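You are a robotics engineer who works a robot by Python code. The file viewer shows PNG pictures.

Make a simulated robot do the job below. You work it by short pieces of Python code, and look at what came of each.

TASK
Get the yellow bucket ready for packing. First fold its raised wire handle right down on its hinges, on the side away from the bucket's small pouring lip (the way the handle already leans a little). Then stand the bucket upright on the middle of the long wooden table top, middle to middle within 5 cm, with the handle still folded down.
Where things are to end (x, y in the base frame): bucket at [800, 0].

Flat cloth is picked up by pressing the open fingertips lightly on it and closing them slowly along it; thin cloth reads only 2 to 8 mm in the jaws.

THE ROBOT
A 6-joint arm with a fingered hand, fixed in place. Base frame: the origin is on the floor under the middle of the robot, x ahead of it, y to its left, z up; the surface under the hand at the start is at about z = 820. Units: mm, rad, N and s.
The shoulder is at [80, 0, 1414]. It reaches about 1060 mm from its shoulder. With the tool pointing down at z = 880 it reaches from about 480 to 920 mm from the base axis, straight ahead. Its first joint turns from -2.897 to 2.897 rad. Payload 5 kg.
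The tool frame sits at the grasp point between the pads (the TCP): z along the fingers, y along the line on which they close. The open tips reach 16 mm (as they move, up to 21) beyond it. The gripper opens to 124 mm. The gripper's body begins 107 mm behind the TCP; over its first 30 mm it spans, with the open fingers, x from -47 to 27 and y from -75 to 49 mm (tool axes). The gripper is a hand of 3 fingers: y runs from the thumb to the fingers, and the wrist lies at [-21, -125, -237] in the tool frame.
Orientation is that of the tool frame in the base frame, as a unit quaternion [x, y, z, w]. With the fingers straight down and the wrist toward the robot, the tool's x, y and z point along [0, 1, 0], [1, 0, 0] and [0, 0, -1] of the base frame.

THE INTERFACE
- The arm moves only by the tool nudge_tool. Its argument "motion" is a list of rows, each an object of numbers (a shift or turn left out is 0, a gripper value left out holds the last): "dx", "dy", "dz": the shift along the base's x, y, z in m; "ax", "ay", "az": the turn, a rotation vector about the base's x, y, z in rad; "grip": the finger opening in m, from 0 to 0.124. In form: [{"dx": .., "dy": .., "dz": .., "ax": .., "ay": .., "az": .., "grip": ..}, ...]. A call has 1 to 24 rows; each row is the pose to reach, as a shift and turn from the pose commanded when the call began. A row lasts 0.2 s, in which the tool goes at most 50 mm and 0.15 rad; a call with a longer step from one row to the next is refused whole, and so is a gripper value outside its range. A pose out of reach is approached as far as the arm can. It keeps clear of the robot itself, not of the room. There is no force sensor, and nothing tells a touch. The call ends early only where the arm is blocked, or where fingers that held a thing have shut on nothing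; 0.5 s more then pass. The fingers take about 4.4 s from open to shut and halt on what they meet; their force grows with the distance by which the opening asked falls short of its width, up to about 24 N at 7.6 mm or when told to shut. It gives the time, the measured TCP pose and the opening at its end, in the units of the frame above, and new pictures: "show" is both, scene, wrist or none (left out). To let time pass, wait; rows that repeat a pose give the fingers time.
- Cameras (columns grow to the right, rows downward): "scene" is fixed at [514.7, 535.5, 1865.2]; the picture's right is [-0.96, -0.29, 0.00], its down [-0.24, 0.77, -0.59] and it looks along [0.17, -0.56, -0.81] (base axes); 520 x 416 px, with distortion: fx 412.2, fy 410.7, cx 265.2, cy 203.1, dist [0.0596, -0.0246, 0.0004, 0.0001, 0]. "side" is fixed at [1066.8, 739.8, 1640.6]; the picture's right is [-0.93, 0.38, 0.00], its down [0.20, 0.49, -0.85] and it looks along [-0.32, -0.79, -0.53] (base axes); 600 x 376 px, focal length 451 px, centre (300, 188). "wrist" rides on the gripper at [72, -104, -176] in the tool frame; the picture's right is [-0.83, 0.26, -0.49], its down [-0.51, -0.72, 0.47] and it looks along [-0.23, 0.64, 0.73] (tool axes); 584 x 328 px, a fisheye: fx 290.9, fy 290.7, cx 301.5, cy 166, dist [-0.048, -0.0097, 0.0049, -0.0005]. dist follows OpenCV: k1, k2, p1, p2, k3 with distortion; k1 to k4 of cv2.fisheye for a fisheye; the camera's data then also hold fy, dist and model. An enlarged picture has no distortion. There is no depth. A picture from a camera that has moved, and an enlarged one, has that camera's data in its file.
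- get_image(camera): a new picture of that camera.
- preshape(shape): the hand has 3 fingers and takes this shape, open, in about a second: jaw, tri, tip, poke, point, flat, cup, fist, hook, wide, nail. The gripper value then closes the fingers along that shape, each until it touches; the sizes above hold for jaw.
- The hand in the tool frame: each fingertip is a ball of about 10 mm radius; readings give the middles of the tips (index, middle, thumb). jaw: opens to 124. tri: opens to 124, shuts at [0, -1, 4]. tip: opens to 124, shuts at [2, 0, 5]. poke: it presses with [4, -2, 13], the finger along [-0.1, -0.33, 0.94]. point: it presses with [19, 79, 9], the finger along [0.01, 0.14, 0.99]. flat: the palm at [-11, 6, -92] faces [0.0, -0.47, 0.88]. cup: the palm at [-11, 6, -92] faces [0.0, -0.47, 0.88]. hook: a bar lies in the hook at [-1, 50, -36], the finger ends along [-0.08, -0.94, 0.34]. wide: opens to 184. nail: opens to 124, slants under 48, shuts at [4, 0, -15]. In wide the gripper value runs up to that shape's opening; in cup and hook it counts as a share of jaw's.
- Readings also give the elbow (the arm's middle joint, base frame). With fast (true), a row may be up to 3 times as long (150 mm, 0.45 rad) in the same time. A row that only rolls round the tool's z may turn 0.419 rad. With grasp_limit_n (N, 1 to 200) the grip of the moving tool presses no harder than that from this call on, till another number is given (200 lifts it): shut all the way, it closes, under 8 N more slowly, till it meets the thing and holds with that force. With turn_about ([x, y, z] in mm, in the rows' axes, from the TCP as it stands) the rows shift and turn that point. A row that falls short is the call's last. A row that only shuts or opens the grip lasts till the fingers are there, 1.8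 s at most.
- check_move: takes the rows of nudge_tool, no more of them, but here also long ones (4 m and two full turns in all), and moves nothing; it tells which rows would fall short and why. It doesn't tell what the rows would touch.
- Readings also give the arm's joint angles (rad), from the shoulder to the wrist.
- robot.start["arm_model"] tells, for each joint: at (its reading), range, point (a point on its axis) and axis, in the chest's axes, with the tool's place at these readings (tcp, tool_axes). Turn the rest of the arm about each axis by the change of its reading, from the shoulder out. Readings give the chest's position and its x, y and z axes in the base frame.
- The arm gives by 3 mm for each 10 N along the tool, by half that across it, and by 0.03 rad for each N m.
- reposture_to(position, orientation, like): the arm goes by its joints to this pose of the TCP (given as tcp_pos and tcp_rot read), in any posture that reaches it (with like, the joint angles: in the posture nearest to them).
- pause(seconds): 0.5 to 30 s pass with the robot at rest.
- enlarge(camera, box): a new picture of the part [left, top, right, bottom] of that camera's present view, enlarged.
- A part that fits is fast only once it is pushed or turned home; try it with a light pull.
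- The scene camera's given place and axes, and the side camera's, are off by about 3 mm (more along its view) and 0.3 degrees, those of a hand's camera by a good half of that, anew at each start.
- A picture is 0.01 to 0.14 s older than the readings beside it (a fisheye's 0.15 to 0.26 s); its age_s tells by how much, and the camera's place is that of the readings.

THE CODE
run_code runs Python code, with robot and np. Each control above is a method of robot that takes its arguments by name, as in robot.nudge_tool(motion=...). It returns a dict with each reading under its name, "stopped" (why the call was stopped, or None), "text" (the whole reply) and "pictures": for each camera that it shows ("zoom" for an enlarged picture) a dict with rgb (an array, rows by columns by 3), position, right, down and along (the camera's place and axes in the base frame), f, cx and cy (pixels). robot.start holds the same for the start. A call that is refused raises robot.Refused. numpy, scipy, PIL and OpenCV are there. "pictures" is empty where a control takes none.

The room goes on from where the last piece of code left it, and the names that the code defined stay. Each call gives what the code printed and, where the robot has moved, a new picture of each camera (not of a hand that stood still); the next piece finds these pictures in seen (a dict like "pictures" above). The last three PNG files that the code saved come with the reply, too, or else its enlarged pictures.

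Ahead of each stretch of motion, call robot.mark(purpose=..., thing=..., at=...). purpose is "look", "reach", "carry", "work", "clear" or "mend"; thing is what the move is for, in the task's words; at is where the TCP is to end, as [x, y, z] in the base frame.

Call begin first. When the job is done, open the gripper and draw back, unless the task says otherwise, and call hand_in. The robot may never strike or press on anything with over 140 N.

Request:
begin()

```text
The code runs in /workdir/runs/start0.
t: 0.0
tcp_pos: [701.1, -325.1, 1286.6]
tcp_rot: [0.707, 0.707, 0.0, 0.0]
gripper_width: 123.8
shape: jaw
fingertips: [[9.0, 70.7, 4.5], [-15.4, 71.5, 4.9], [0.2, -71.9, 2.1]]
joint angles: [0.607, 1.033, 0.0, 1.545, 0.386, -1.993, -0.34]
elbow: [389.1, -215.6, 1234.4]
chest position: [1.0, 0.2, 1414.1]
chest axes: [[1.0, 0.0, 0.0], [0.0, 1.0, 0.0], [0.0, 0.0, 1.0]]
at 0 s; pictures: scene, wrist, side
```

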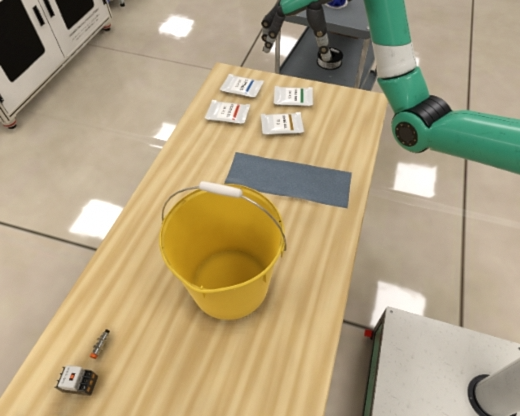

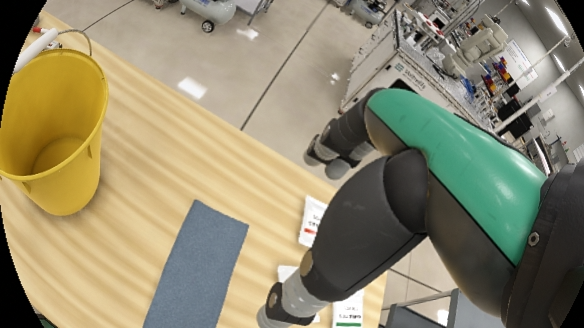

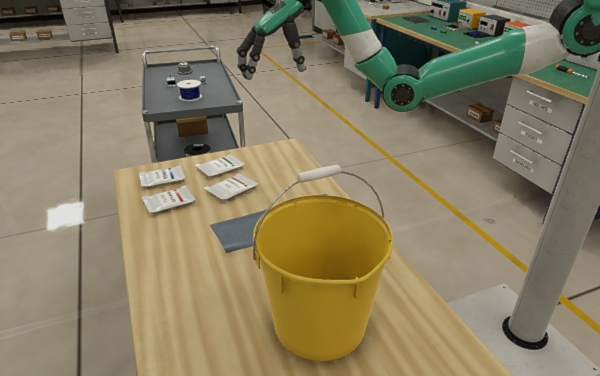

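```python
from PIL import Image
import cv2
print(robot.start.keys())
print(robot.start['arm_model'])
z1=robot.enlarge(camera='scene',box=[140,165,310,335])['pictures']['zoom']
z2=robot.enlarge(camera='side',box=[220,150,430,370])['pictures']['zoom']
z3=robot.enlarge(camera='wrist',box=[0,10,150,230])['pictures']['zoom']
for z in (z1,z2,z3):
    print({k:(v if k!='rgb' else v.shape) for k,v in z.items()})
```

```text
dict_keys(['stopped', 'text', 't', 'tcp_pos', 'tcp_rot', 'gripper_width', 'shape', 'fingertips', 'joint angles', 'elbow', 'chest position', 'chest axes', 'pictures', 'arm_model'])
{'at': [0.60737, 1.03306, 0.0, 1.54427, 0.38642, -1.99352, -0.34104], 'range': [[-2.86234, 2.86234], [-1.15192, 2.16421], [0.0, 0.0], [0.03491, 2.56563], [-2.86234, 2.86234], [-2.00713, 0.95993], [-3.00197, 3.00197]], 'point': [[80.0, 0.1, 106.9], [80.0, 0.1, 0.2], [167.8, -61.0, -63.6], [389.3, -214.9, -178.3], [468.5, -270.0, -100.0], [578.4, -346.4, 111.5], [620.5, -346.3, 55.6]], 'axis': [[0.0, 0.0, -1.0], [-0.5707, -0.8211, 0.0], [0.0, 0.0, 0.0], [-0.5707, -0.8211, 0.0], [0.4391, -0.3052, 0.845], [-0.2671, -0.9424, -0.2015], [0.6021, 0.0, -0.7984]], 'slides': [False, False, False, False, False, False, False], 'tcp': [703.3, -325.0, -126.0], 'tool_axes': [[0.0001, 1.0, 0.0001], [1.0, -0.0001, 0.0004], [0.0004, 0.0001, -1.0]]}
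{'position': array([ 514.7,  535.5, 1865.2]), 'right': array([-0.9559, -0.2936,  0.    ]), 'down': array([-0.2369,  0.7714, -0.5906]), 'along': array([ 0.1734, -0.5646, -0.8069]), 'f': 1013.4, 'cx': 358.0, 'cy': 93.9, 'age_s': 0.037, 'rgb': (417, 520, 3)}
{'position': array([1066.8,  739.8, 1640.6]), 'right': array([-0.9266,  0.3761,  0.    ]), 'down': array([ 0.1998,  0.4923, -0.8472]), 'along': array([-0.3186, -0.785 , -0.5313]), 'f': 771.5, 'cx': 257.3, 'cy': 64.9, 'age_s': 0.037, 'rgb': (376, 600, 3)}
{'position': array([ 598.5, -252.4, 1463.2]), 'right': array([ 0.2618, -0.8303,  0.4921]), 'down': array([-0.7219, -0.5069, -0.4711]), 'along': array([ 0.6406, -0.2319, -0.732 ]), 'f': 136.2, 'cx': 291.8, 'cy': 291.8, 'age_s': 0.234, 'rgb': (584, 584, 3)}
at 0 s; pictures: 002_zoom.png, 003_zoom.png, 004_zoom.png
```

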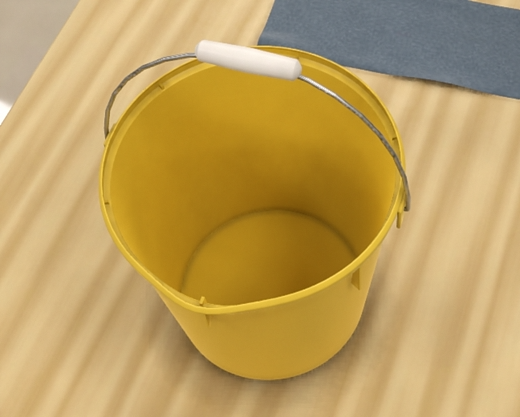

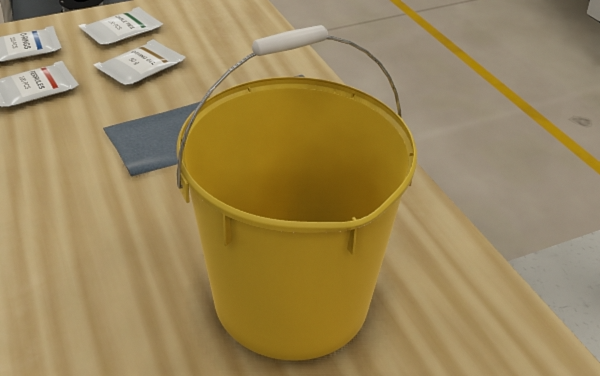

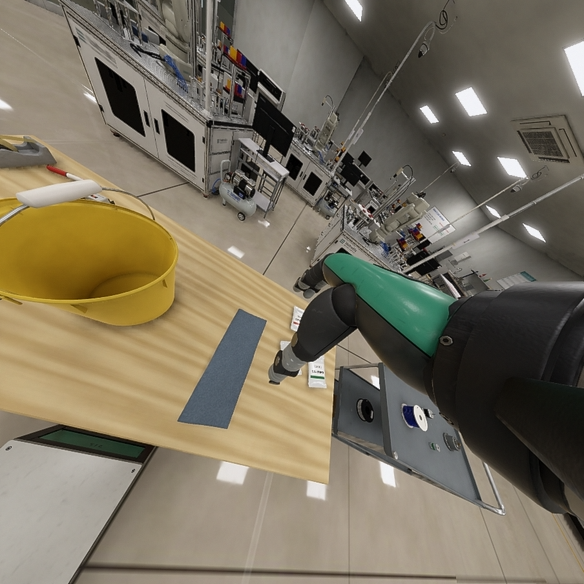

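```python
def ray(p,u,v):
    d=np.array(p['along'])+np.array(p['right'])*(u-p['cx'])/p['f']+np.array(p['down'])*(v-p['cy'])/p.get('fy',p['f'])
    return np.array(p['position'],float), d/np.linalg.norm(d)
def proj(p,X):
    X=np.atleast_2d(X)-np.array(p['position'])
    z=X@np.array(p['along'])
    return np.stack([p['cx']+p['f']*(X@np.array(p['right']))/z, p['cy']+p.get('fy',p['f'])*(X@np.array(p['down']))/z],1)
def tri(*obs):
    A=np.zeros((3,3));b=np.zeros(3);R=[]
    for p,u,v in obs:
        o,d=ray(p,u,v);M=np.eye(3)-np.outer(d,d);A+=M;b+=M@o;R.append((o,M))
    X=np.linalg.solve(A,b)
    return X,[round(float(np.linalg.norm(M@(X-o))),1) for o,M in R]
def onz(p,u,v,z):
    o,d=ray(p,u,v);return o+d*(z-o[2])/d[2]
def zoom(cam,box): return robot.enlarge(camera=cam,box=box)['pictures']['zoom']
def mosaic(cam,box,nx,ny,S):
    # stitched high-res undistorted picture
    x0,y0,x1,y1=box
    base=robot.get_image(camera=cam)['pictures'][cam]
    W=int((x1-x0)*S);H=int((y1-y0)*S)
    P=dict(position=base['position'],right=base['right'],down=base['down'],along=base['along'],f=base['f']*S,cx=(base['cx']-x0)*S,cy=(base['cy']-y0)*S)
    out=np.zeros((H,W,3),np.float32);wt=np.zeros((H,W),np.float32)
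    for i in range(nx):
        for j in range(ny):
            b=[x0+(x1-x0)*i/nx-3,y0+(y1-y0)*j/ny-3,x0+(x1-x0)*(i+1)/nx+3,y0+(y1-y0)*(j+1)/ny+3]
            hh,ww=base['rgb'].shape[:2]
            b=[int(max(0,b[0])),int(max(0,b[1])),int(min(ww,b[2])),int(min(hh,b[3]))]
            z=zoom(cam,b)
            s=P['f']/z['f']
            M=np.array([[s,0,P['cx']-s*z['cx']],[0,s,P['cy']-s*z['cy']]])
            h,w=z['rgb'].shape[:2]
            m=np.zeros((h,w),np.float32);m[1:-1,1:-1]=1
            out+=cv2.warpAffine(z['rgb'].astype(np.float32)*m[...,None],M,(W,H));wt+=cv2.warpAffine(m,M,(W,H))
    P['rgb']=(out/np.maximum(wt,1e-3)[...,None]).clip(0,255).astype(np.uint8)
    return P
A=mosaic('scene',[145,170,305,330],2,2,6)
B=mosaic('side',[240,155,410,370],2,4,5)
Image.fromarray(A['rgb']).save('A.png');Image.fromarray(B['rgb']).save('B.png')
```

```text
at 0 s; pictures: A.png, B.png
```

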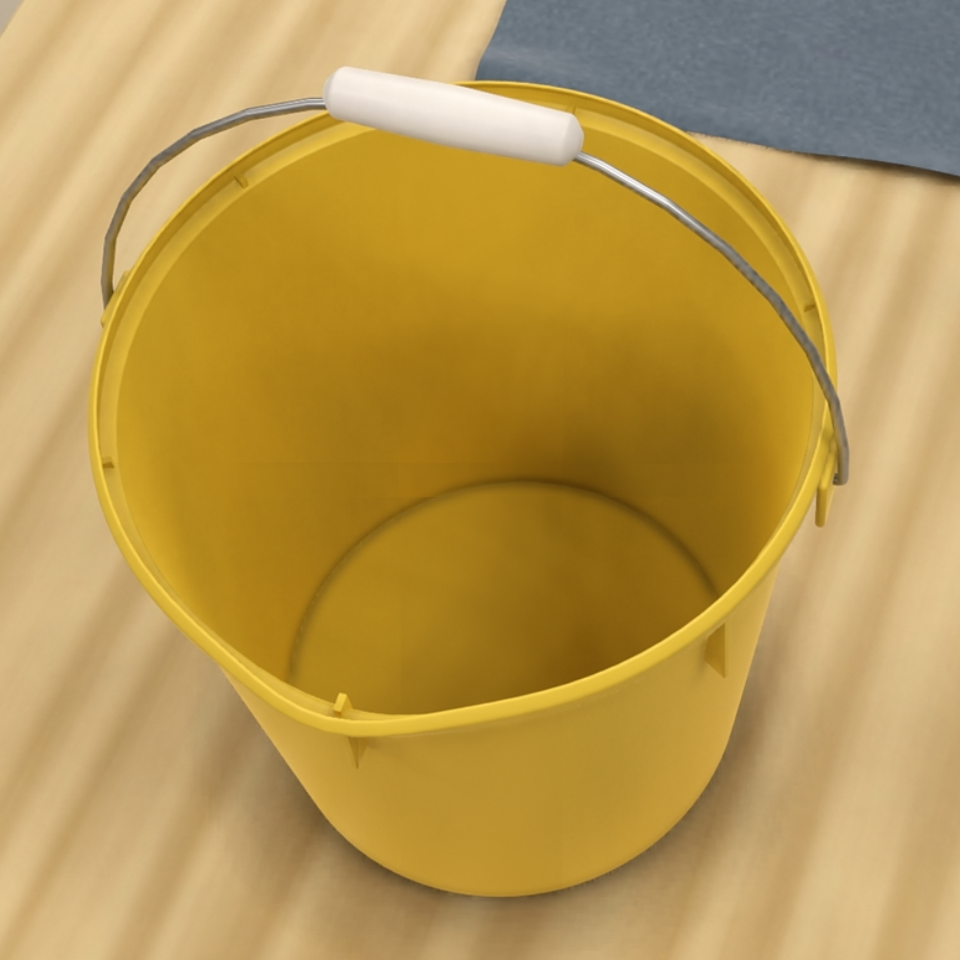

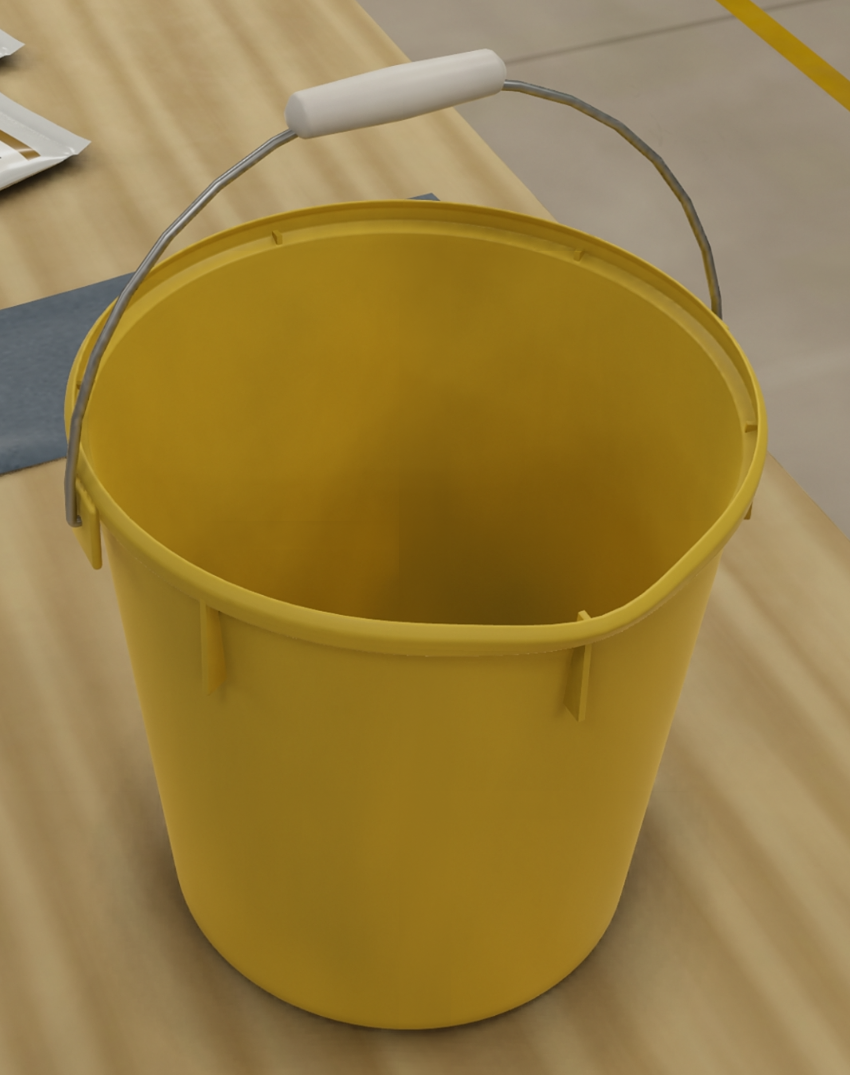

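```python
np.set_printoptions(precision=3,suppress=True)
g1=tri((A,325,100),(B,293,125));g2=tri((A,578,152),(B,503,82))
print('grip wire ends',g1,g2)
print('grip ends',tri((A,330,93),(B,296,115)),tri((A,575,139),(B,497,72)))
print('liptab',tri((A,342,696),(B,584,613)))
print('lip rib bottom',tri((A,358,767),(B,582,719)))
print('ribs',tri((A,240,180),(B,79,386)),tri((A,573,110),(B,278,237)),tri((A,810,308),(B,580,254)))
print('hinge+x',tri((A,108,312),(B,73,522)))
from scipy.optimize import least_squares
rimA=[(480,81),(560,88),(640,112),(700,143),(760,194),(800,249),(826,315),(89,420),(97,355),(145,250),(200,189),(270,140)]
rimB=[(400,200),(300,210),(200,240),(500,208),(600,238),(680,287),(740,347),(767,430),(65,410),(90,330)]
def fit(zf=None):
    def res(x):
        r=[]
        for P,pts in((A,rimA),(B,rimB)):
            for u,v in pts:
                X=onz(P,u,v,x[2]);r.append(np.hypot(X[0]-x[0],X[1]-x[1])-x[3])
        return r
    s=least_squares(res,[730,130,1080,130]);return s.x,s.fun
print(fit())
botA=[(350,845),(420,883),(500,896),(580,882),(650,845),(700,792)]
botB=[(200,935),(260,990),(330,1020),(410,1030),(490,1017),(560,980),(605,930)]
def res(x):
    r=[]
    for P,pts in((A,botA),(B,botB)):
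        for u,v in pts:
            X=onz(P,u,v,x[2]);r.append(np.hypot(X[0]-x[0],X[1]-x[1])-x[3])
    return r
s=least_squares(res,[730,130,820,100]);print(s.x,s.fun)
```

```text
grip wire ends (array([ 798.163,   73.105, 1206.369]), [1.2, 1.2]) (array([ 708.894,   67.568, 1203.242]), [0.3, 0.3])
grip ends (array([ 796.408,   71.928, 1209.57 ]), [1.3, 1.3]) (array([ 710.561,   65.276, 1206.872]), [0.3, 0.3])
liptab (array([ 747.332,  224.06 , 1075.942]), [0.8, 0.8])
lip rib bottom (array([ 746.206,  228.043, 1026.081]), [1.1, 1.1])
ribs (array([ 873.327,   25.972, 1071.674]), [1.9, 1.9]) (array([ 757.314,  -46.71 , 1071.069]), [1.3, 1.3]) (array([ 638.143,   18.553, 1072.131]), [1.8, 1.8])
hinge+x (array([ 898.818,   96.587, 1065.   ]), [1.0, 1.0])
(array([ 752.557,   90.322, 1083.445,  137.411]), array([-1.429, -1.4  , -1.416, -0.816, -0.398,  0.183,  0.748,  0.445,
       -0.324, -1.33 , -2.054, -2.842,  1.167,  1.081,  2.442,  1.441,
        0.201, -2.14 , -0.422,  1.041,  3.313,  2.51 ]))
[753.709  89.498 825.914 107.632] [-0.007  0.589  1.268  1.271  1.005 -0.125 -0.414  0.217  0.332  0.167
 -0.393 -1.548 -2.361]
at 0 s; pictures: none, as the robot has not moved
```

```python
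S=mosaic('scene',[0,0,520,416],2,2,2)
Image.fromarray(S['rgb']).save('S.png')
H=zoom('side',[220,0,360,88]);Image.fromarray(H['rgb']).resize((1200,752),Image.LANCZOS).save('H.png')
D=mosaic('side',[0,0,600,376],2,2,2)
Image.fromarray(D['rgb']).save('D.png')
```

```text
at 0 s; pictures: S.png, H.png, D.png
```

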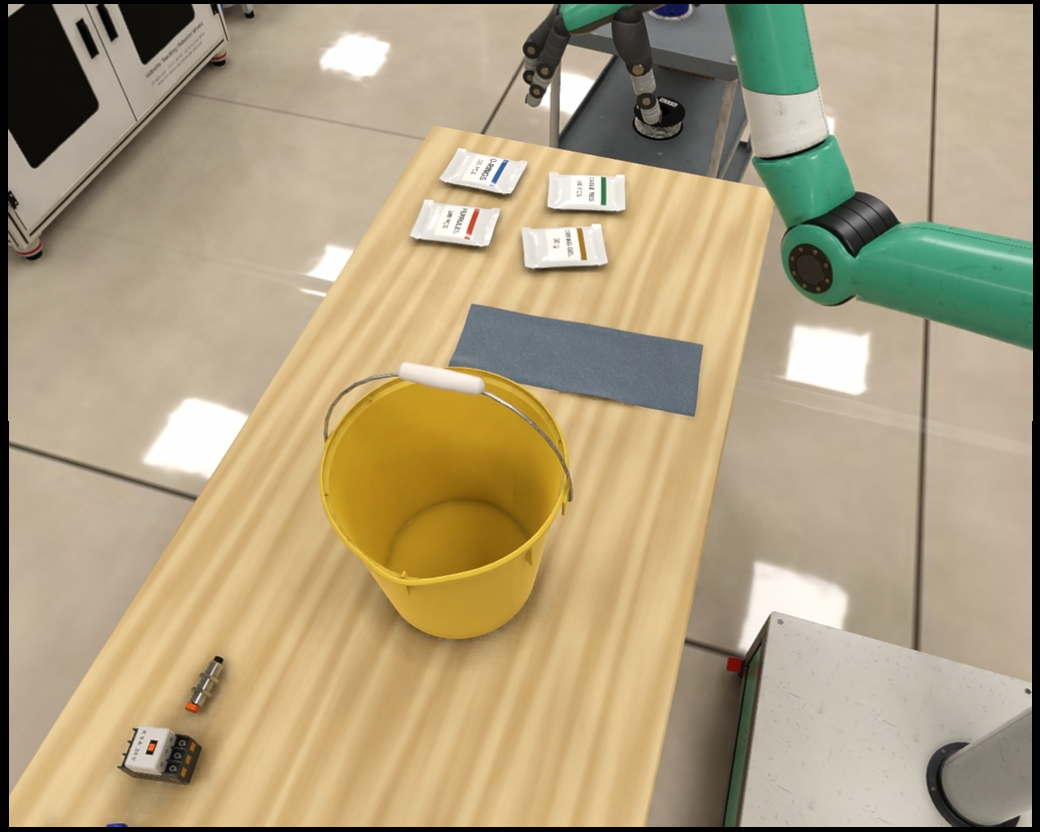

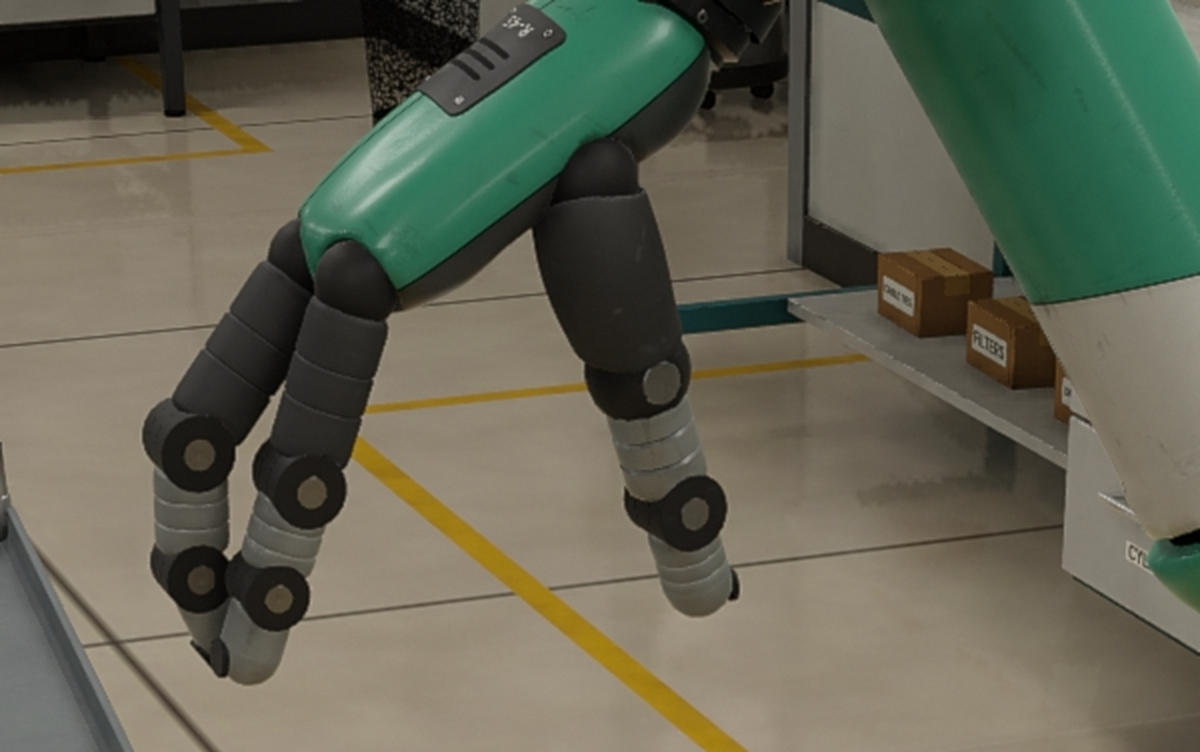

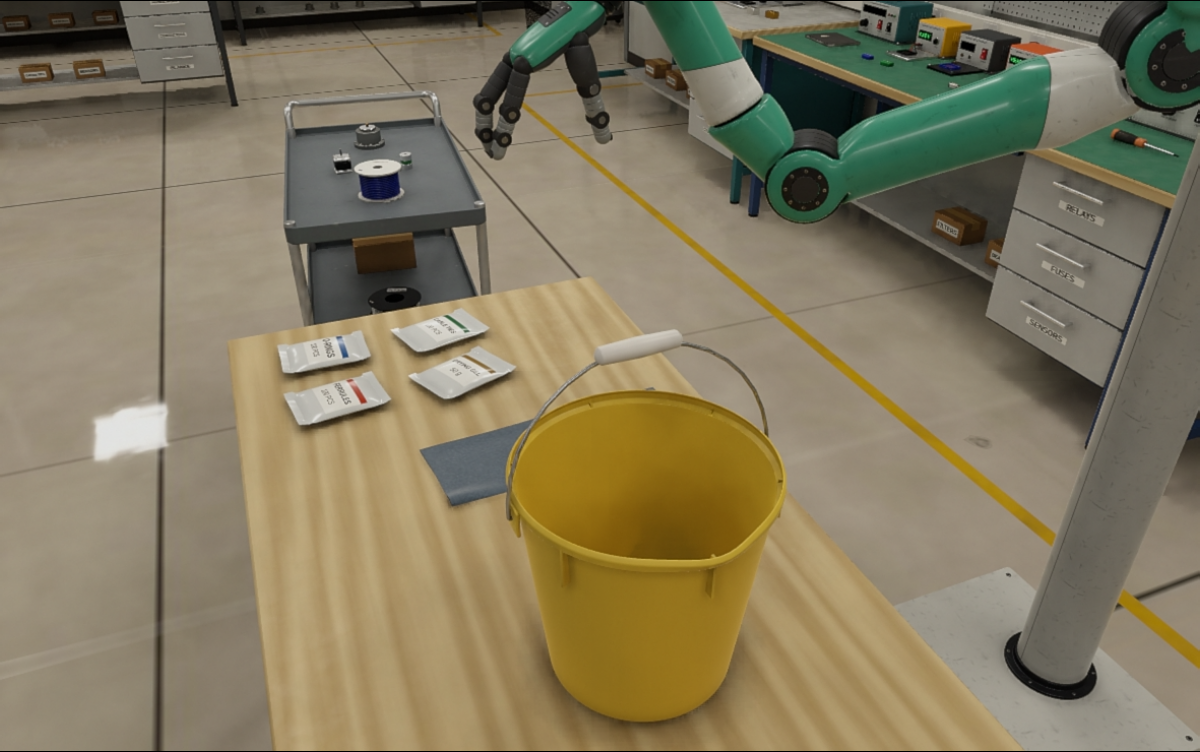

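```python
from scipy.spatial.transform import Rotation as Rot, Slerp
print('table corners',tri((S,432,126),(D,228,340)),tri((S,775,188),(D,590,276)))
print('cloth',[onz(S,*p,820) for p in [(472,304),(703,345),(695,415),(450,368)]],onz(D,452,505,820))
print('edges',onz(S,645,822,820),onz(S,10,800,820))
st=robot.start
R0=Rot.from_quat(st['tcp_rot']).as_matrix();p0=np.array(st['tcp_pos'])
def toolpt(P,u,v,x,p,R):
    o,d=ray(P,u,v);o=R.T@(o-p);d=R.T@d
    return o+d*(x-o[0])/d[0]
for n,u,v,x in [('idx mcp',352,285,12),('pip',300,483,11),('dip',268,594,10),('tip',250,657,9),('th cmc',597,180,5),('th mcp',637,372,2),('th ip',677,507,1),('th tip',697,583,0)]:
    print(n,toolpt(H,u,v,x,p0,R0))
am=st['arm_model'];chest=np.array(st['chest position'])
q0=np.array(am['at']);rng=np.array(am['range'])
def fk(q):
    R=np.eye(3);t=np.zeros(3);pts=[]
    for i in range(7):
        a=np.array(am['axis'][i]);c=np.array(am['point'][i])
        pts.append(R@c+t+chest)
        if np.linalg.norm(a)<.5: continue
        Ri=Rot.from_rotvec(a/np.linalg.norm(a)*(q[i]-q0[i])).as_matrix()
        t=R@(c-Ri@c)+t;R=R@Ri
    return R@np.array(am['tcp'])+t+chest, R@np.array(am['tool_axes']).T, pts
idx=[0,1,3,4,5,6]
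def ik(p,R,qi):
    def res(x):
        q=np.zeros(7);q[idx]=x
        pp,RR,_=fk(q)
        return np.r_[pp-p,200*Rot.from_matrix(RR@R.T).as_rotvec()]
    s=least_squares(res,np.clip(np.array(qi)[idx],rng[idx,0]+1e-4,rng[idx,1]-1e-4),bounds=(rng[idx,0],rng[idx,1]))
    q=np.zeros(7);q[idx]=s.x
    return q,np.linalg.norm(s.fun)
Rd=np.array([[0,1,0],[1,0,0],[0,0,-1.]]).T
def ori(yaw,tilt,roll=0):
    # tilt>0: fingers point forward, wrist lower; roll about the heading
    return Rot.from_euler('z',yaw,degrees=True).as_matrix()@Rot.from_euler('x',roll,degrees=True).as_matrix()@Rot.from_euler('y',-tilt,degrees=True).as_matrix()@Rd
C=np.array([753.,90.,0])
for ang in (167,135,122):
  for tilt in (0,15,30,40):
    for sh in ([0,0,0],[47,-90,0]):
        p=C+np.array([125*np.cos(np.radians(ang)),125*np.sin(np.radians(ang)),1035])+sh
        q,e=ik(p,ori(ang-180,tilt),q0);print(ang,tilt,p.round(),q,round(e,1),fk(q)[2][3].round())
```

```text
table corners (array([1155.659, -840.46 ,  816.742]), [4.6, 4.6]) (array([ 438.899, -857.894,  809.313]), [3.0, 3.0])
cloth [array([ 900.029, -375.428,  820.   ]), array([ 502.174, -400.501,  820.   ]), array([ 489.015, -254.933,  820.   ]), array([ 886.909, -231.051,  820.   ])] [ 893.022 -236.725  820.   ]
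edges [439.994 330.822 820.   ] [1151.644  525.151  820.   ]
idx mcp [ 12.    -67.613  -4.776]
pip [ 11.    -33.26  116.434]
dip [ 10.    -10.749 189.372]
tip [  9.      2.322 232.789]
th cmc [   5.    -233.071  -48.859]
th mcp [   2.   -274.63   79.76]
th ip [   1.    -316.279  182.543]
th tip [   0.   -339.91  245.29]
167 0 [ 631.  118. 1035.] [-0.287  0.304  0.     2.088 -0.309 -1.8    0.351] 0.0 [ 236.   46. 1030.]
167 0 [ 678.   28. 1035.] [-0.075  0.362  0.     1.995 -0.182 -1.73   0.214] 0.0 [ 264.   14. 1040.]
167 15 [ 631.  118. 1035.] [-0.359  0.141  0.     2.184 -0.451 -1.514  0.415] 0.0 [ 172.   35. 1009.]
167 15 [ 678.   28. 1035.] [-0.115  0.193  0.     2.114 -0.27  -1.433  0.254] 0.0 [ 199.   14. 1015.]
167 30 [ 631.  118. 1035.] [-0.428 -0.016  0.     2.201 -0.649 -1.19   0.566] 0.0 [111.  14. 999.]
167 30 [ 678.   28. 1035.] [-0.155  0.028  0.     2.151 -0.401 -1.073  0.356] 0.0 [ 132.    8. 1001.]
167 40 [ 631.  118. 1035.] [-0.467 -0.103  0.     2.167 -0.845 -0.984  0.743] 0.0 [ 78.  -1. 997.]
167 40 [ 678.   28. 1035.] [-0.178 -0.064  0.     2.127 -0.553 -0.819  0.495] 0.0 [ 94.   3. 998.]
135 0 [ 665.  178. 1035.] [-0.482  0.498  0.     1.763 -0.666 -1.95   0.914] 0.0 [ 288.  108. 1069.]
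135 0 [ 712.   88. 1035.] [-0.297  0.517  0.     1.73  -0.586 -1.854  0.8  ] 0.0 [ 310.   70. 1073.]
135 15 [ 665.  178. 1035.] [-0.586  0.419  0.     1.77  -0.916 -1.802  0.963] 0.0 [ 252.  114. 1051.]
135 15 [ 712.   88. 1035.] [-0.393  0.417  0.     1.773 -0.822 -1.683  0.859] 0.0 [ 270.   78. 1051.]
135 30 [ 665.  178. 1035.] [-0.67   0.347  0.     1.721 -1.164 -1.664  1.069] 0.0 [ 221.  111. 1038.]
135 30 [ 712.   88. 1035.] [-0.474  0.327  0.     1.752 -1.071 -1.514  0.985] 0.0 [ 233.   78. 1034.]
135 40 [ 665.  178. 1035.] [-0.711  0.309  0.     1.658 -1.333 -1.591  1.168] 0.0 [ 205.  107. 1031.]
135 40 [ 712.   88. 1035.] [-0.514  0.278  0.     1.703 -1.251 -1.421  1.105] 0.0 [ 213.   75. 1026.]
122 0 [ 687.  196. 1035.] [-0.508  0.61   0.     1.561 -0.727 -2.007  1.146] 0.9 [ 317.  132. 1097.]
122 0 [ 734.  106. 1035.] [-0.339  0.625  0.     1.535 -0.673 -1.912  1.037] 0.0 [ 340.   92. 1101.]
122 15 [ 687.  196. 1035.] [-0.604  0.568  0.     1.516 -0.988 -1.911  1.176] 0.0 [ 292.  146. 1086.]
122 15 [ 734.  106. 1035.] [-0.433  0.56   0.     1.531 -0.93  -1.793  1.082] 0.0 [ 311.  107. 1084.]
122 30 [ 687.  196. 1035.] [-0.678  0.532  0.     1.425 -1.233 -1.822  1.253] 0.0 [ 271.  154. 1077.]
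122 30 [ 734.  106. 1035.] [-0.509  0.504  0.     1.471 -1.181 -1.682  1.179] 0.0 [ 286.  115. 1070.]
122 40 [ 687.  196. 1035.] [-0.714  0.515  0.     1.337 -1.392 -1.78   1.326] 0.0 [ 262.  157. 1073.]
122 40 [ 734.  106. 1035.] [-0.545  0.476  0.     1.4   -1.35  -1.626  1.269] 0.0 [ 274.  117. 1064.]
at 0 s; pictures: none, as the robot has not moved
```

```python
for n,u,v,x in [('idx mcp',352,285,12),('pip',300,483,11),('dip',268,594,10),('tip',250,657,9),('mid mcp',303,250,-16),('mid pip',188,445,-16),('mid dip',190,575,-16),('th cmc',597,180,5),('th mcp',637,372,2),('th ip',677,507,1),('th tip',697,583,0),('palm',480,270,15)]:
    print(n,toolpt(H,u/2,v/2,x,p0,R0))
```

```text
idx mcp [ 12.     37.96  -96.635]
pip [ 11.     55.605 -43.561]
dip [ 10.     66.562 -12.743]
tip [ 9.    72.74   5.244]
mid mcp [ -16.      43.181 -100.592]
mid pip [-16.     80.222 -49.911]
mid dip [-16.    82.26 -12.64]
th cmc [   5.     -37.602 -117.19 ]
th mcp [  2.    -50.493 -62.086]
th ip [  1.    -63.393 -21.087]
th tip [  0.    -70.278   2.906]
palm [ 15.      1.431 -98.135]
at 0 s; pictures: none, as the robot has not moved
```

```python
from scipy.interpolate import CubicSpline, PchipInterpolator
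cmd={'p':p0.copy(),'R':Rd.copy()}
def rows_of(poses):
    rows=[]
    for P in poses:
        p,R=P[0],P[1]
        d=(np.array(p)-cmd['p'])/1000;a=Rot.from_matrix(R@cmd['R'].T).as_rotvec()
        r=dict(dx=float(d[0]),dy=float(d[1]),dz=float(d[2]),ax=float(a[0]),ay=float(a[1]),az=float(a[2]))
        if len(P)>2 and P[2] is not None: r['grip']=float(P[2])/1000
        rows.append(r)
    return rows
def go(poses,**kw):
    global last
    r=robot.nudge_tool(motion=rows_of(poses),**kw);last=r
    if r['stopped']:
        print('STOPPED',r['text']);cmd['p']=np.array(r['tcp_pos']);cmd['R']=Rot.from_quat(r['tcp_rot']).as_matrix()
    else:
        cmd['p']=np.array(poses[-1][0],float);cmd['R']=poses[-1][1]
    Rm=Rot.from_quat(r['tcp_rot']).as_matrix()
    print(r['text']);print('err',np.array(r['tcp_pos'])-poses[-1][0],Rot.from_matrix(Rm@poses[-1][1].T).as_rotvec())
    print('tips',[(np.array(r['tcp_pos'])+Rm@np.array(t)).round(1) for t in r['fingertips']])
    return r
TH=np.array([0.2,-71.9,2.1])
Hc=np.array([753.,90.,1065.]);psi=np.radians(2.8)
ax=np.array([np.cos(psi),np.sin(psi),0]);uu=np.array([np.sin(psi),-np.cos(psi),0]);ez=np.array([0,0,1.])
def arcpt(phi,rho): f=np.radians(phi);return Hc+rho*(np.sin(f)*uu+np.cos(f)*ez)
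def smooth(way,n,ease=True):
    way=np.array(way,float);s=np.r_[0,np.cumsum(np.linalg.norm(np.diff(way,axis=0),axis=1))]
    cs=PchipInterpolator(s/s[-1],way);t=np.arange(1,n+1)/n
    if ease: t=t*t*(3-2*t)
    return cs(t),t
def slerp(Ra,Rb,t): return Slerp([0,1],Rot.from_matrix([Ra,Rb]))(np.clip(t,0,1)).as_matrix()
R1=ori(3,20)
t0=cmd['p']+cmd['R']@TH
pts,t=smooth([t0,[738,45,1258],[749,88,1243],arcpt(-5,147)],17)
Rs=slerp(Rd,R1,t/0.85)
poses=[(p-R@TH,R) for p,R in zip(pts,Rs)]
print(pts.round())
ck=robot.check_move(motion=rows_of(poses));print(ck['text'])
print(np.linalg.norm(np.diff([cmd['p']]+[p[0] for p in poses],axis=0),axis=1))
arc=[(arcpt(f,150)-ori(3,20,max(0,f)/9)@TH,ori(3,20,max(0,f)/9)) for f in range(-5,105,15)]
print(robot.check_move(motion=rows_of(arc))['text'])
q=q0
for p,R in poses[::3]+arc:
    q,e=ik(p,R,q);k=fk(q)[2];print(q,round(e,1),k[3].round(),k[5].round())
```

```text
[[ 631. -320. 1284.]
 [ 635. -307. 1284.]
 [ 641. -287. 1284.]
 [ 650. -260. 1284.]
 [ 660. -229. 1283.]
 [ 670. -194. 1281.]
 [ 681. -157. 1279.]
 [ 693. -118. 1276.]
 [ 704.  -79. 1273.]
 [ 715.  -40. 1269.]
 [ 725.   -4. 1265.]
 [ 734.   30. 1260.]
 [ 742.   61. 1255.]
 [ 748.   86. 1245.]
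 [ 751.   97. 1231.]
 [ 752.  102. 1217.]
 [ 752.  103. 1211.]]
every row is in reach
fingertips at the last pose, as now bent (base frame): [[889.0, 119.0, 1259.0], [891.0, 94.0, 1259.0], [754.0, 103.0, 1212.0]]
[ 4.918 13.911 21.601 27.967 33.02  36.792 39.332 40.692 40.922 40.062
 38.142 35.176 32.476 27.112 18.13  14.649  5.435]
every row is in reach
fingertips at the last pose, as now bent (base frame): [[897.0, -51.0, 1088.0], [900.0, -75.0, 1082.0], [762.0, -58.0, 1040.0]]
[ 0.604  1.023  0.     1.564  0.388 -1.998 -0.335] 0.0 [ 390. -213. 1232.] [ 577. -342. 1524.]
[ 0.513  0.978  0.     1.666  0.361 -1.986 -0.261] 0.0 [ 400. -179. 1215.] [ 583. -283. 1520.]
[ 0.339  0.911  0.     1.795  0.276 -1.929 -0.158] 0.0 [ 413. -117. 1191.] [ 593. -181. 1508.]
[ 0.127  0.846  0.     1.865  0.135 -1.812 -0.069] 0.0 [ 415.  -42. 1169.] [ 603.  -66. 1487.]
[-0.061  0.802  0.     1.856 -0.008 -1.664  0.004] 0.0 [ 406.   20. 1154.] [ 612.   33. 1462.]
[-0.134  0.749  0.     1.815 -0.069 -1.57   0.045] 0.0 [ 390.   42. 1137.] [ 622.   73. 1424.]
[-0.137  0.745  0.     1.814 -0.071 -1.566  0.046] 0.0 [ 389.   43. 1136.] [ 622.   75. 1422.]
[-0.058  0.738  0.     1.821  0.006 -1.564  0.019] 0.0 [ 389.   18. 1134.] [ 624.   32. 1419.]
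[ 0.022  0.717  0.     1.816  0.089 -1.54  -0.003] 0.0 [ 383.   -6. 1127.] [ 626.  -12. 1407.]
[ 0.093  0.684  0.     1.799  0.164 -1.496 -0.027] 0.0 [ 373.  -27. 1118.] [ 628.  -51. 1385.]
[ 0.151  0.644  0.     1.77   0.23  -1.436 -0.054] 0.0 [ 359.  -42. 1106.] [ 630.  -83. 1355.]
[ 0.193  0.598  0.     1.733  0.285 -1.365 -0.083] 0.0 [ 342.  -51. 1094.] [ 631. -107. 1319.]
[ 0.217  0.551  0.     1.69   0.328 -1.286 -0.109] 0.0 [ 326.  -54. 1081.] [ 632. -121. 1279.]
[ 0.224  0.504  0.     1.645  0.361 -1.203 -0.128] 0.0 [ 310.  -52. 1070.] [ 632. -125. 1238.]
at 0 s; pictures: scene, wrist, side
```

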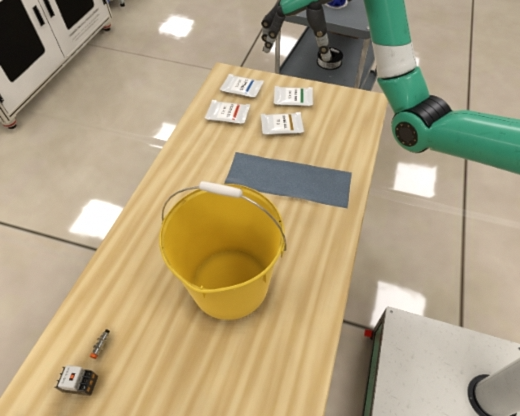

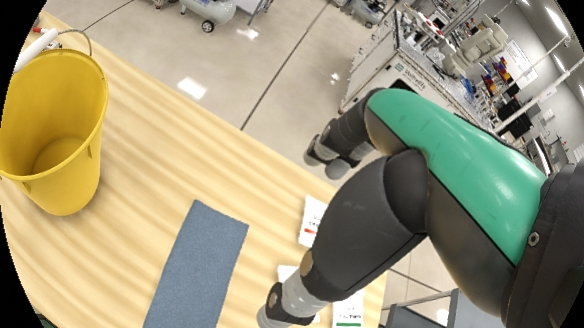

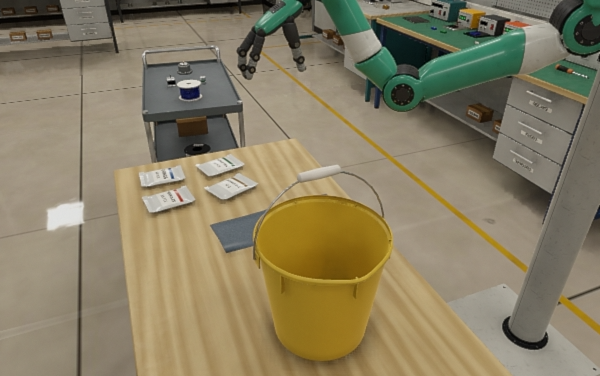

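```python
robot.mark(purpose='reach',thing="bucket's wire handle",at=[float(v) for v in poses[-1][0]])
r=go(poses)
def look(boxA=[130,130,330,330],boxB=[220,110,430,330],S=4):
    global A2,B2
    A2=mosaic('scene',boxA,2,2,S);B2=mosaic('side',boxB,2,3,S)
    Image.fromarray(A2['rgb']).save('A2.png');Image.fromarray(B2['rgb']).save('B2.png')
look()
Rm=Rot.from_quat(r['tcp_rot']).as_matrix();tt=np.array(r['tcp_pos'])+Rm@np.array(r['fingertips'][2])
print(proj(A2,tt),proj(B2,tt))
```

```text
t: 3.9
tcp_pos: [820.0, 107.7, 1237.6]
tcp_rot: [0.677, 0.715, 0.127, 0.119]
gripper_width: 123.8
shape: jaw
fingertips: [[9.0, 70.7, 4.5], [-15.4, 71.5, 4.9], [0.2, -71.9, 2.1]]
joint angles: [-0.136, 0.744, 0.0, 1.808, -0.068, -1.557, 0.049]
elbow: [386.7, 44.1, 1135.5]
joints allow a turn about the tool's z of: [1.396, -1.745]
chest position: [1.0, 0.3, 1414.1]
chest axes: [[1.0, 0.0, 0.0], [0.0, 1.0, 0.0], [0.0, 0.0, 1.0]]
err [ 0.861  1.605 -0.405] [ 0.002 -0.001  0.003]
tips [array([ 887.4,  120.4, 1257.6]), array([ 889.6,   96.1, 1257.5]), array([ 753.3,  104.3, 1211. ])]
[[335.012 286.767]] [[432.446 286.81 ]]
at 4 s; pictures: scene, wrist, side, A2.png, B2.png
```

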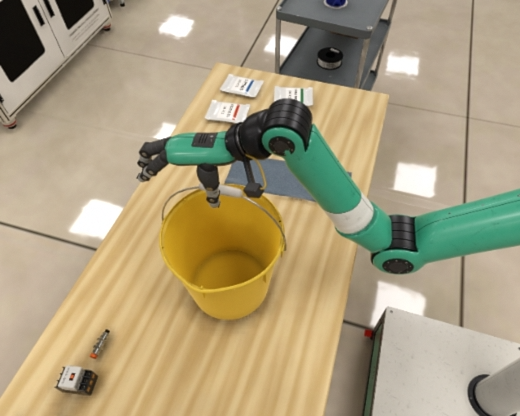

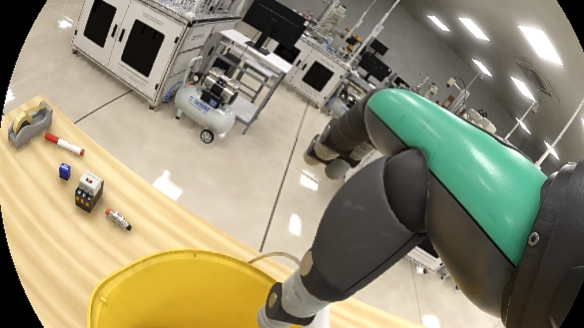

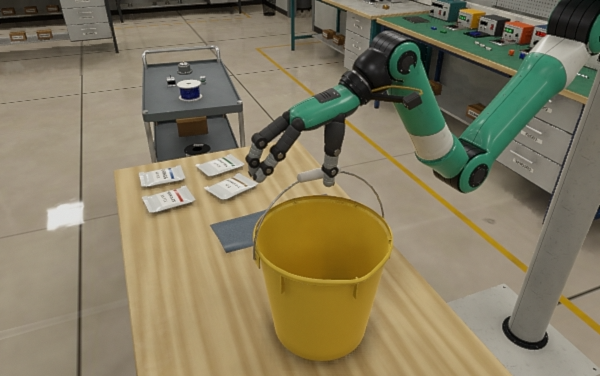

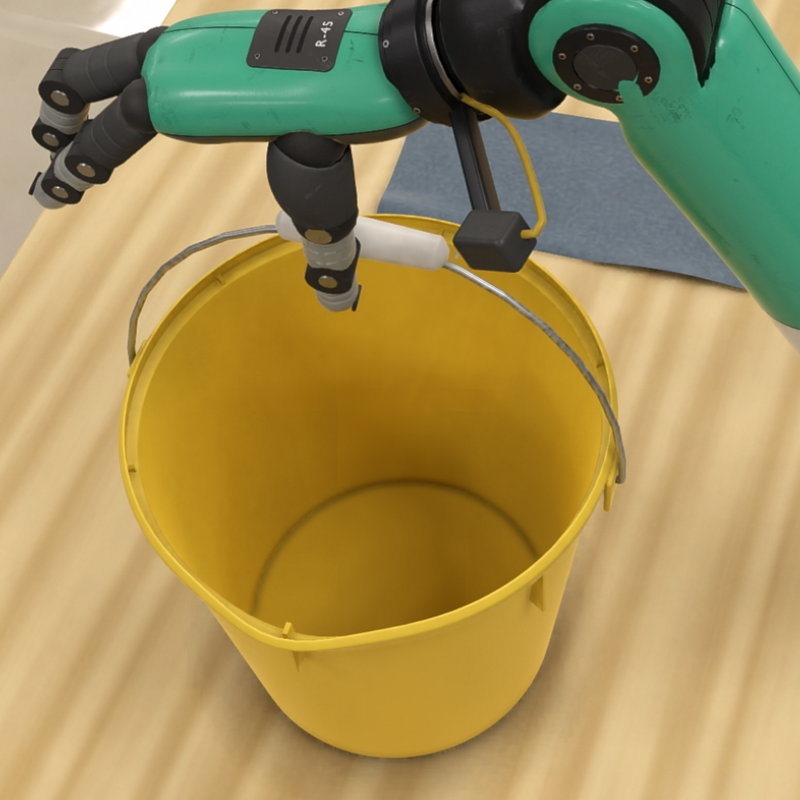

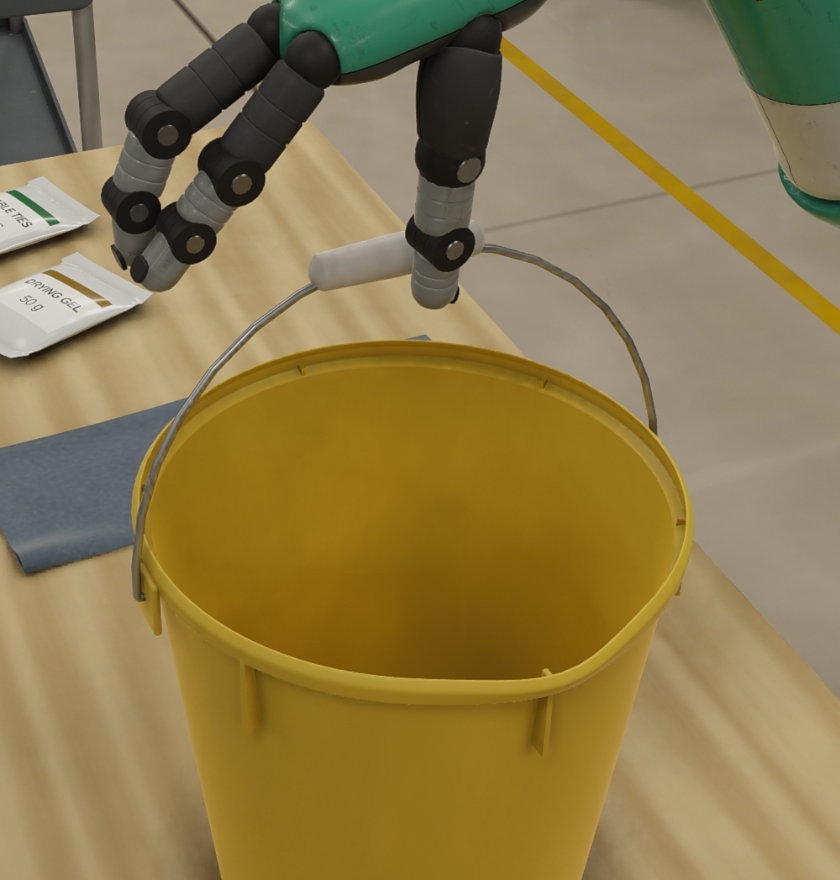

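```python
def arcpose(f,rho):
    R=ori(3,20,max(0,f-20)/8);return (arcpt(f,rho)-R@TH,R)
poses=[arcpose(f,146) for f in [-3,-1,1,3.5,6.5,10,14,18,22,26,30,34,38,42,45,47]]
robot.mark(purpose='work',thing="bucket's wire handle",at=[float(v) for v in poses[-1][0]])
r=go(poses)
look()
```

```text
t: 7.5
tcp_pos: [828.1, -12.9, 1192.0]
tcp_rot: [0.68, 0.712, 0.143, 0.099]
gripper_width: 123.8
shape: jaw
fingertips: [[9.0, 70.7, 4.5], [-15.4, 71.5, 4.9], [0.2, -71.9, 2.1]]
joint angles: [0.101, 0.672, 0.0, 1.78, 0.162, -1.468, -0.058]
elbow: [368.4, -27.1, 1111.6]
joints allow a turn about the tool's z of: [1.571, -1.92]
chest position: [1.1, 0.3, 1414.1]
chest axes: [[1.0, 0.0, 0.0], [0.0, 1.0, 0.0], [0.0, 0.0, 1.0]]
err [3.038 2.013 0.921] [-0.006  0.003  0.003]
tips [array([ 895.6,   -1.2, 1212.2]), array([ 897.8,  -25.5, 1210.8]), array([ 761.2,  -15. , 1165.7])]
at 8 s; pictures: scene, wrist, side, A2.png, B2.png
```

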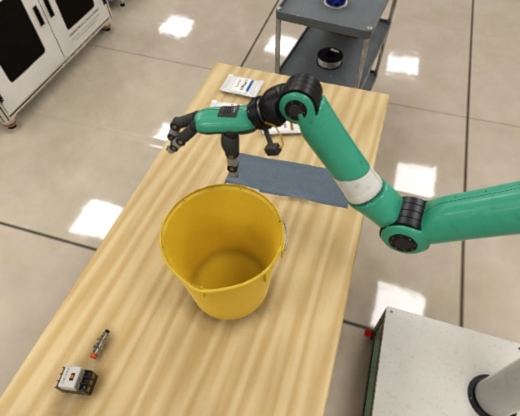

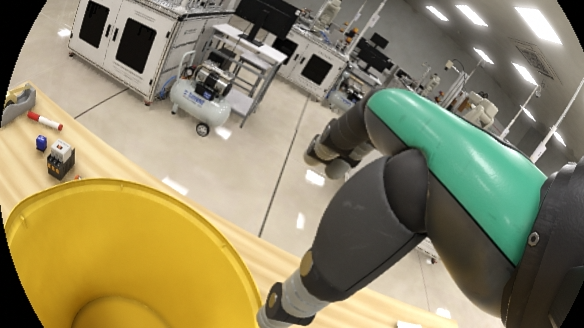

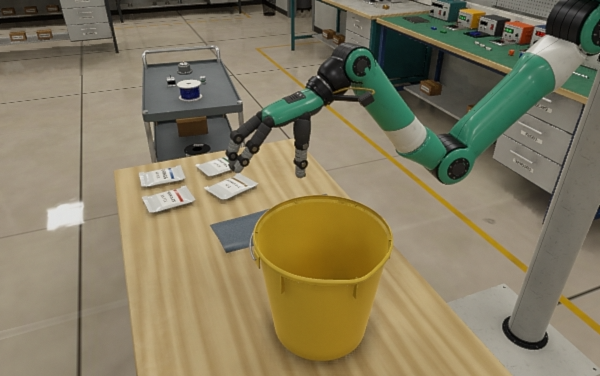

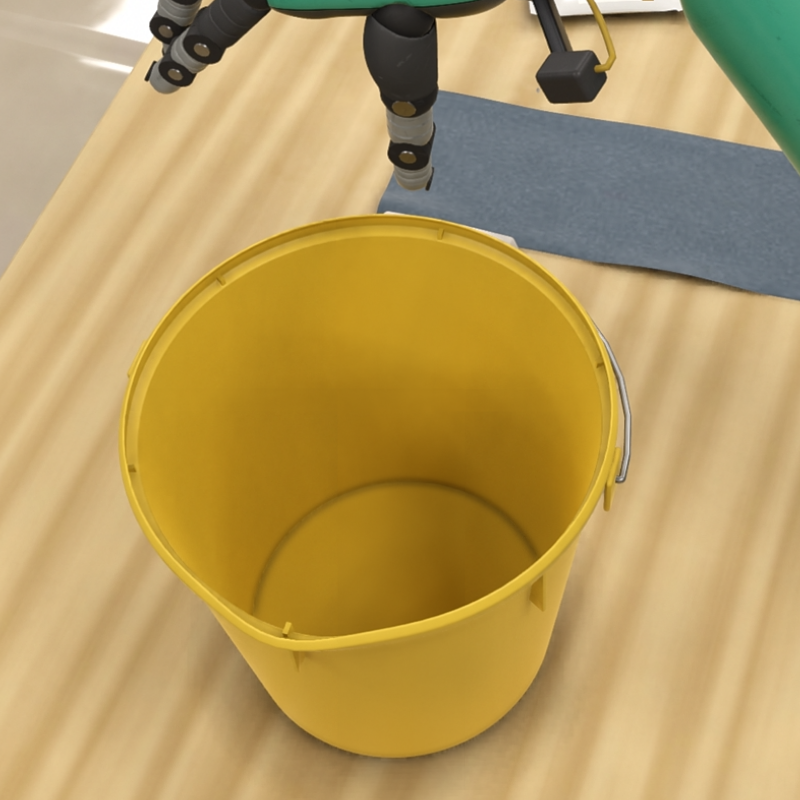

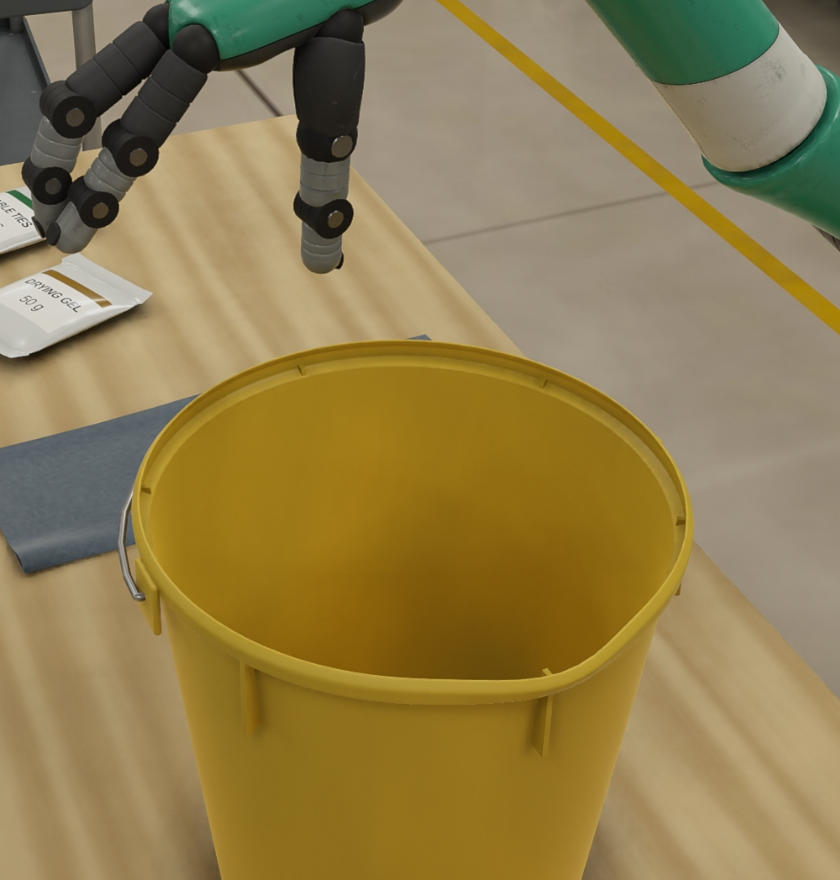

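```python
A3=mosaic('scene',[145,170,305,330],2,2,6)
B3=mosaic('side',[235,180,410,300],2,2,6)
def handle(phi,rho=147):
    a=np.radians(np.linspace(0,180,61));f=np.radians(phi);e=np.sin(f)*uu+np.cos(f)*ez
    return Hc+rho*(np.outer(np.cos(a),ax)+np.outer(np.sin(a),e))
for P,n in((A3,'A3'),(B3,'B3')):
    im=P['rgb'].copy()
    for phi,c in((80,(255,0,0)),(90,(0,255,0)),(100,(0,0,255)),(110,(255,0,255))):
        for u,v in proj(P,handle(phi)): cv2.circle(im,(int(u),int(v)),1,c,-1)
    Image.fromarray(im).save(n+'.png')
W=zoom('wrist',[150,200,400,328]);Image.fromarray(W['rgb']).save('W.png')
```

```text
at 8 s; pictures: A3.png, B3.png, W.png
```

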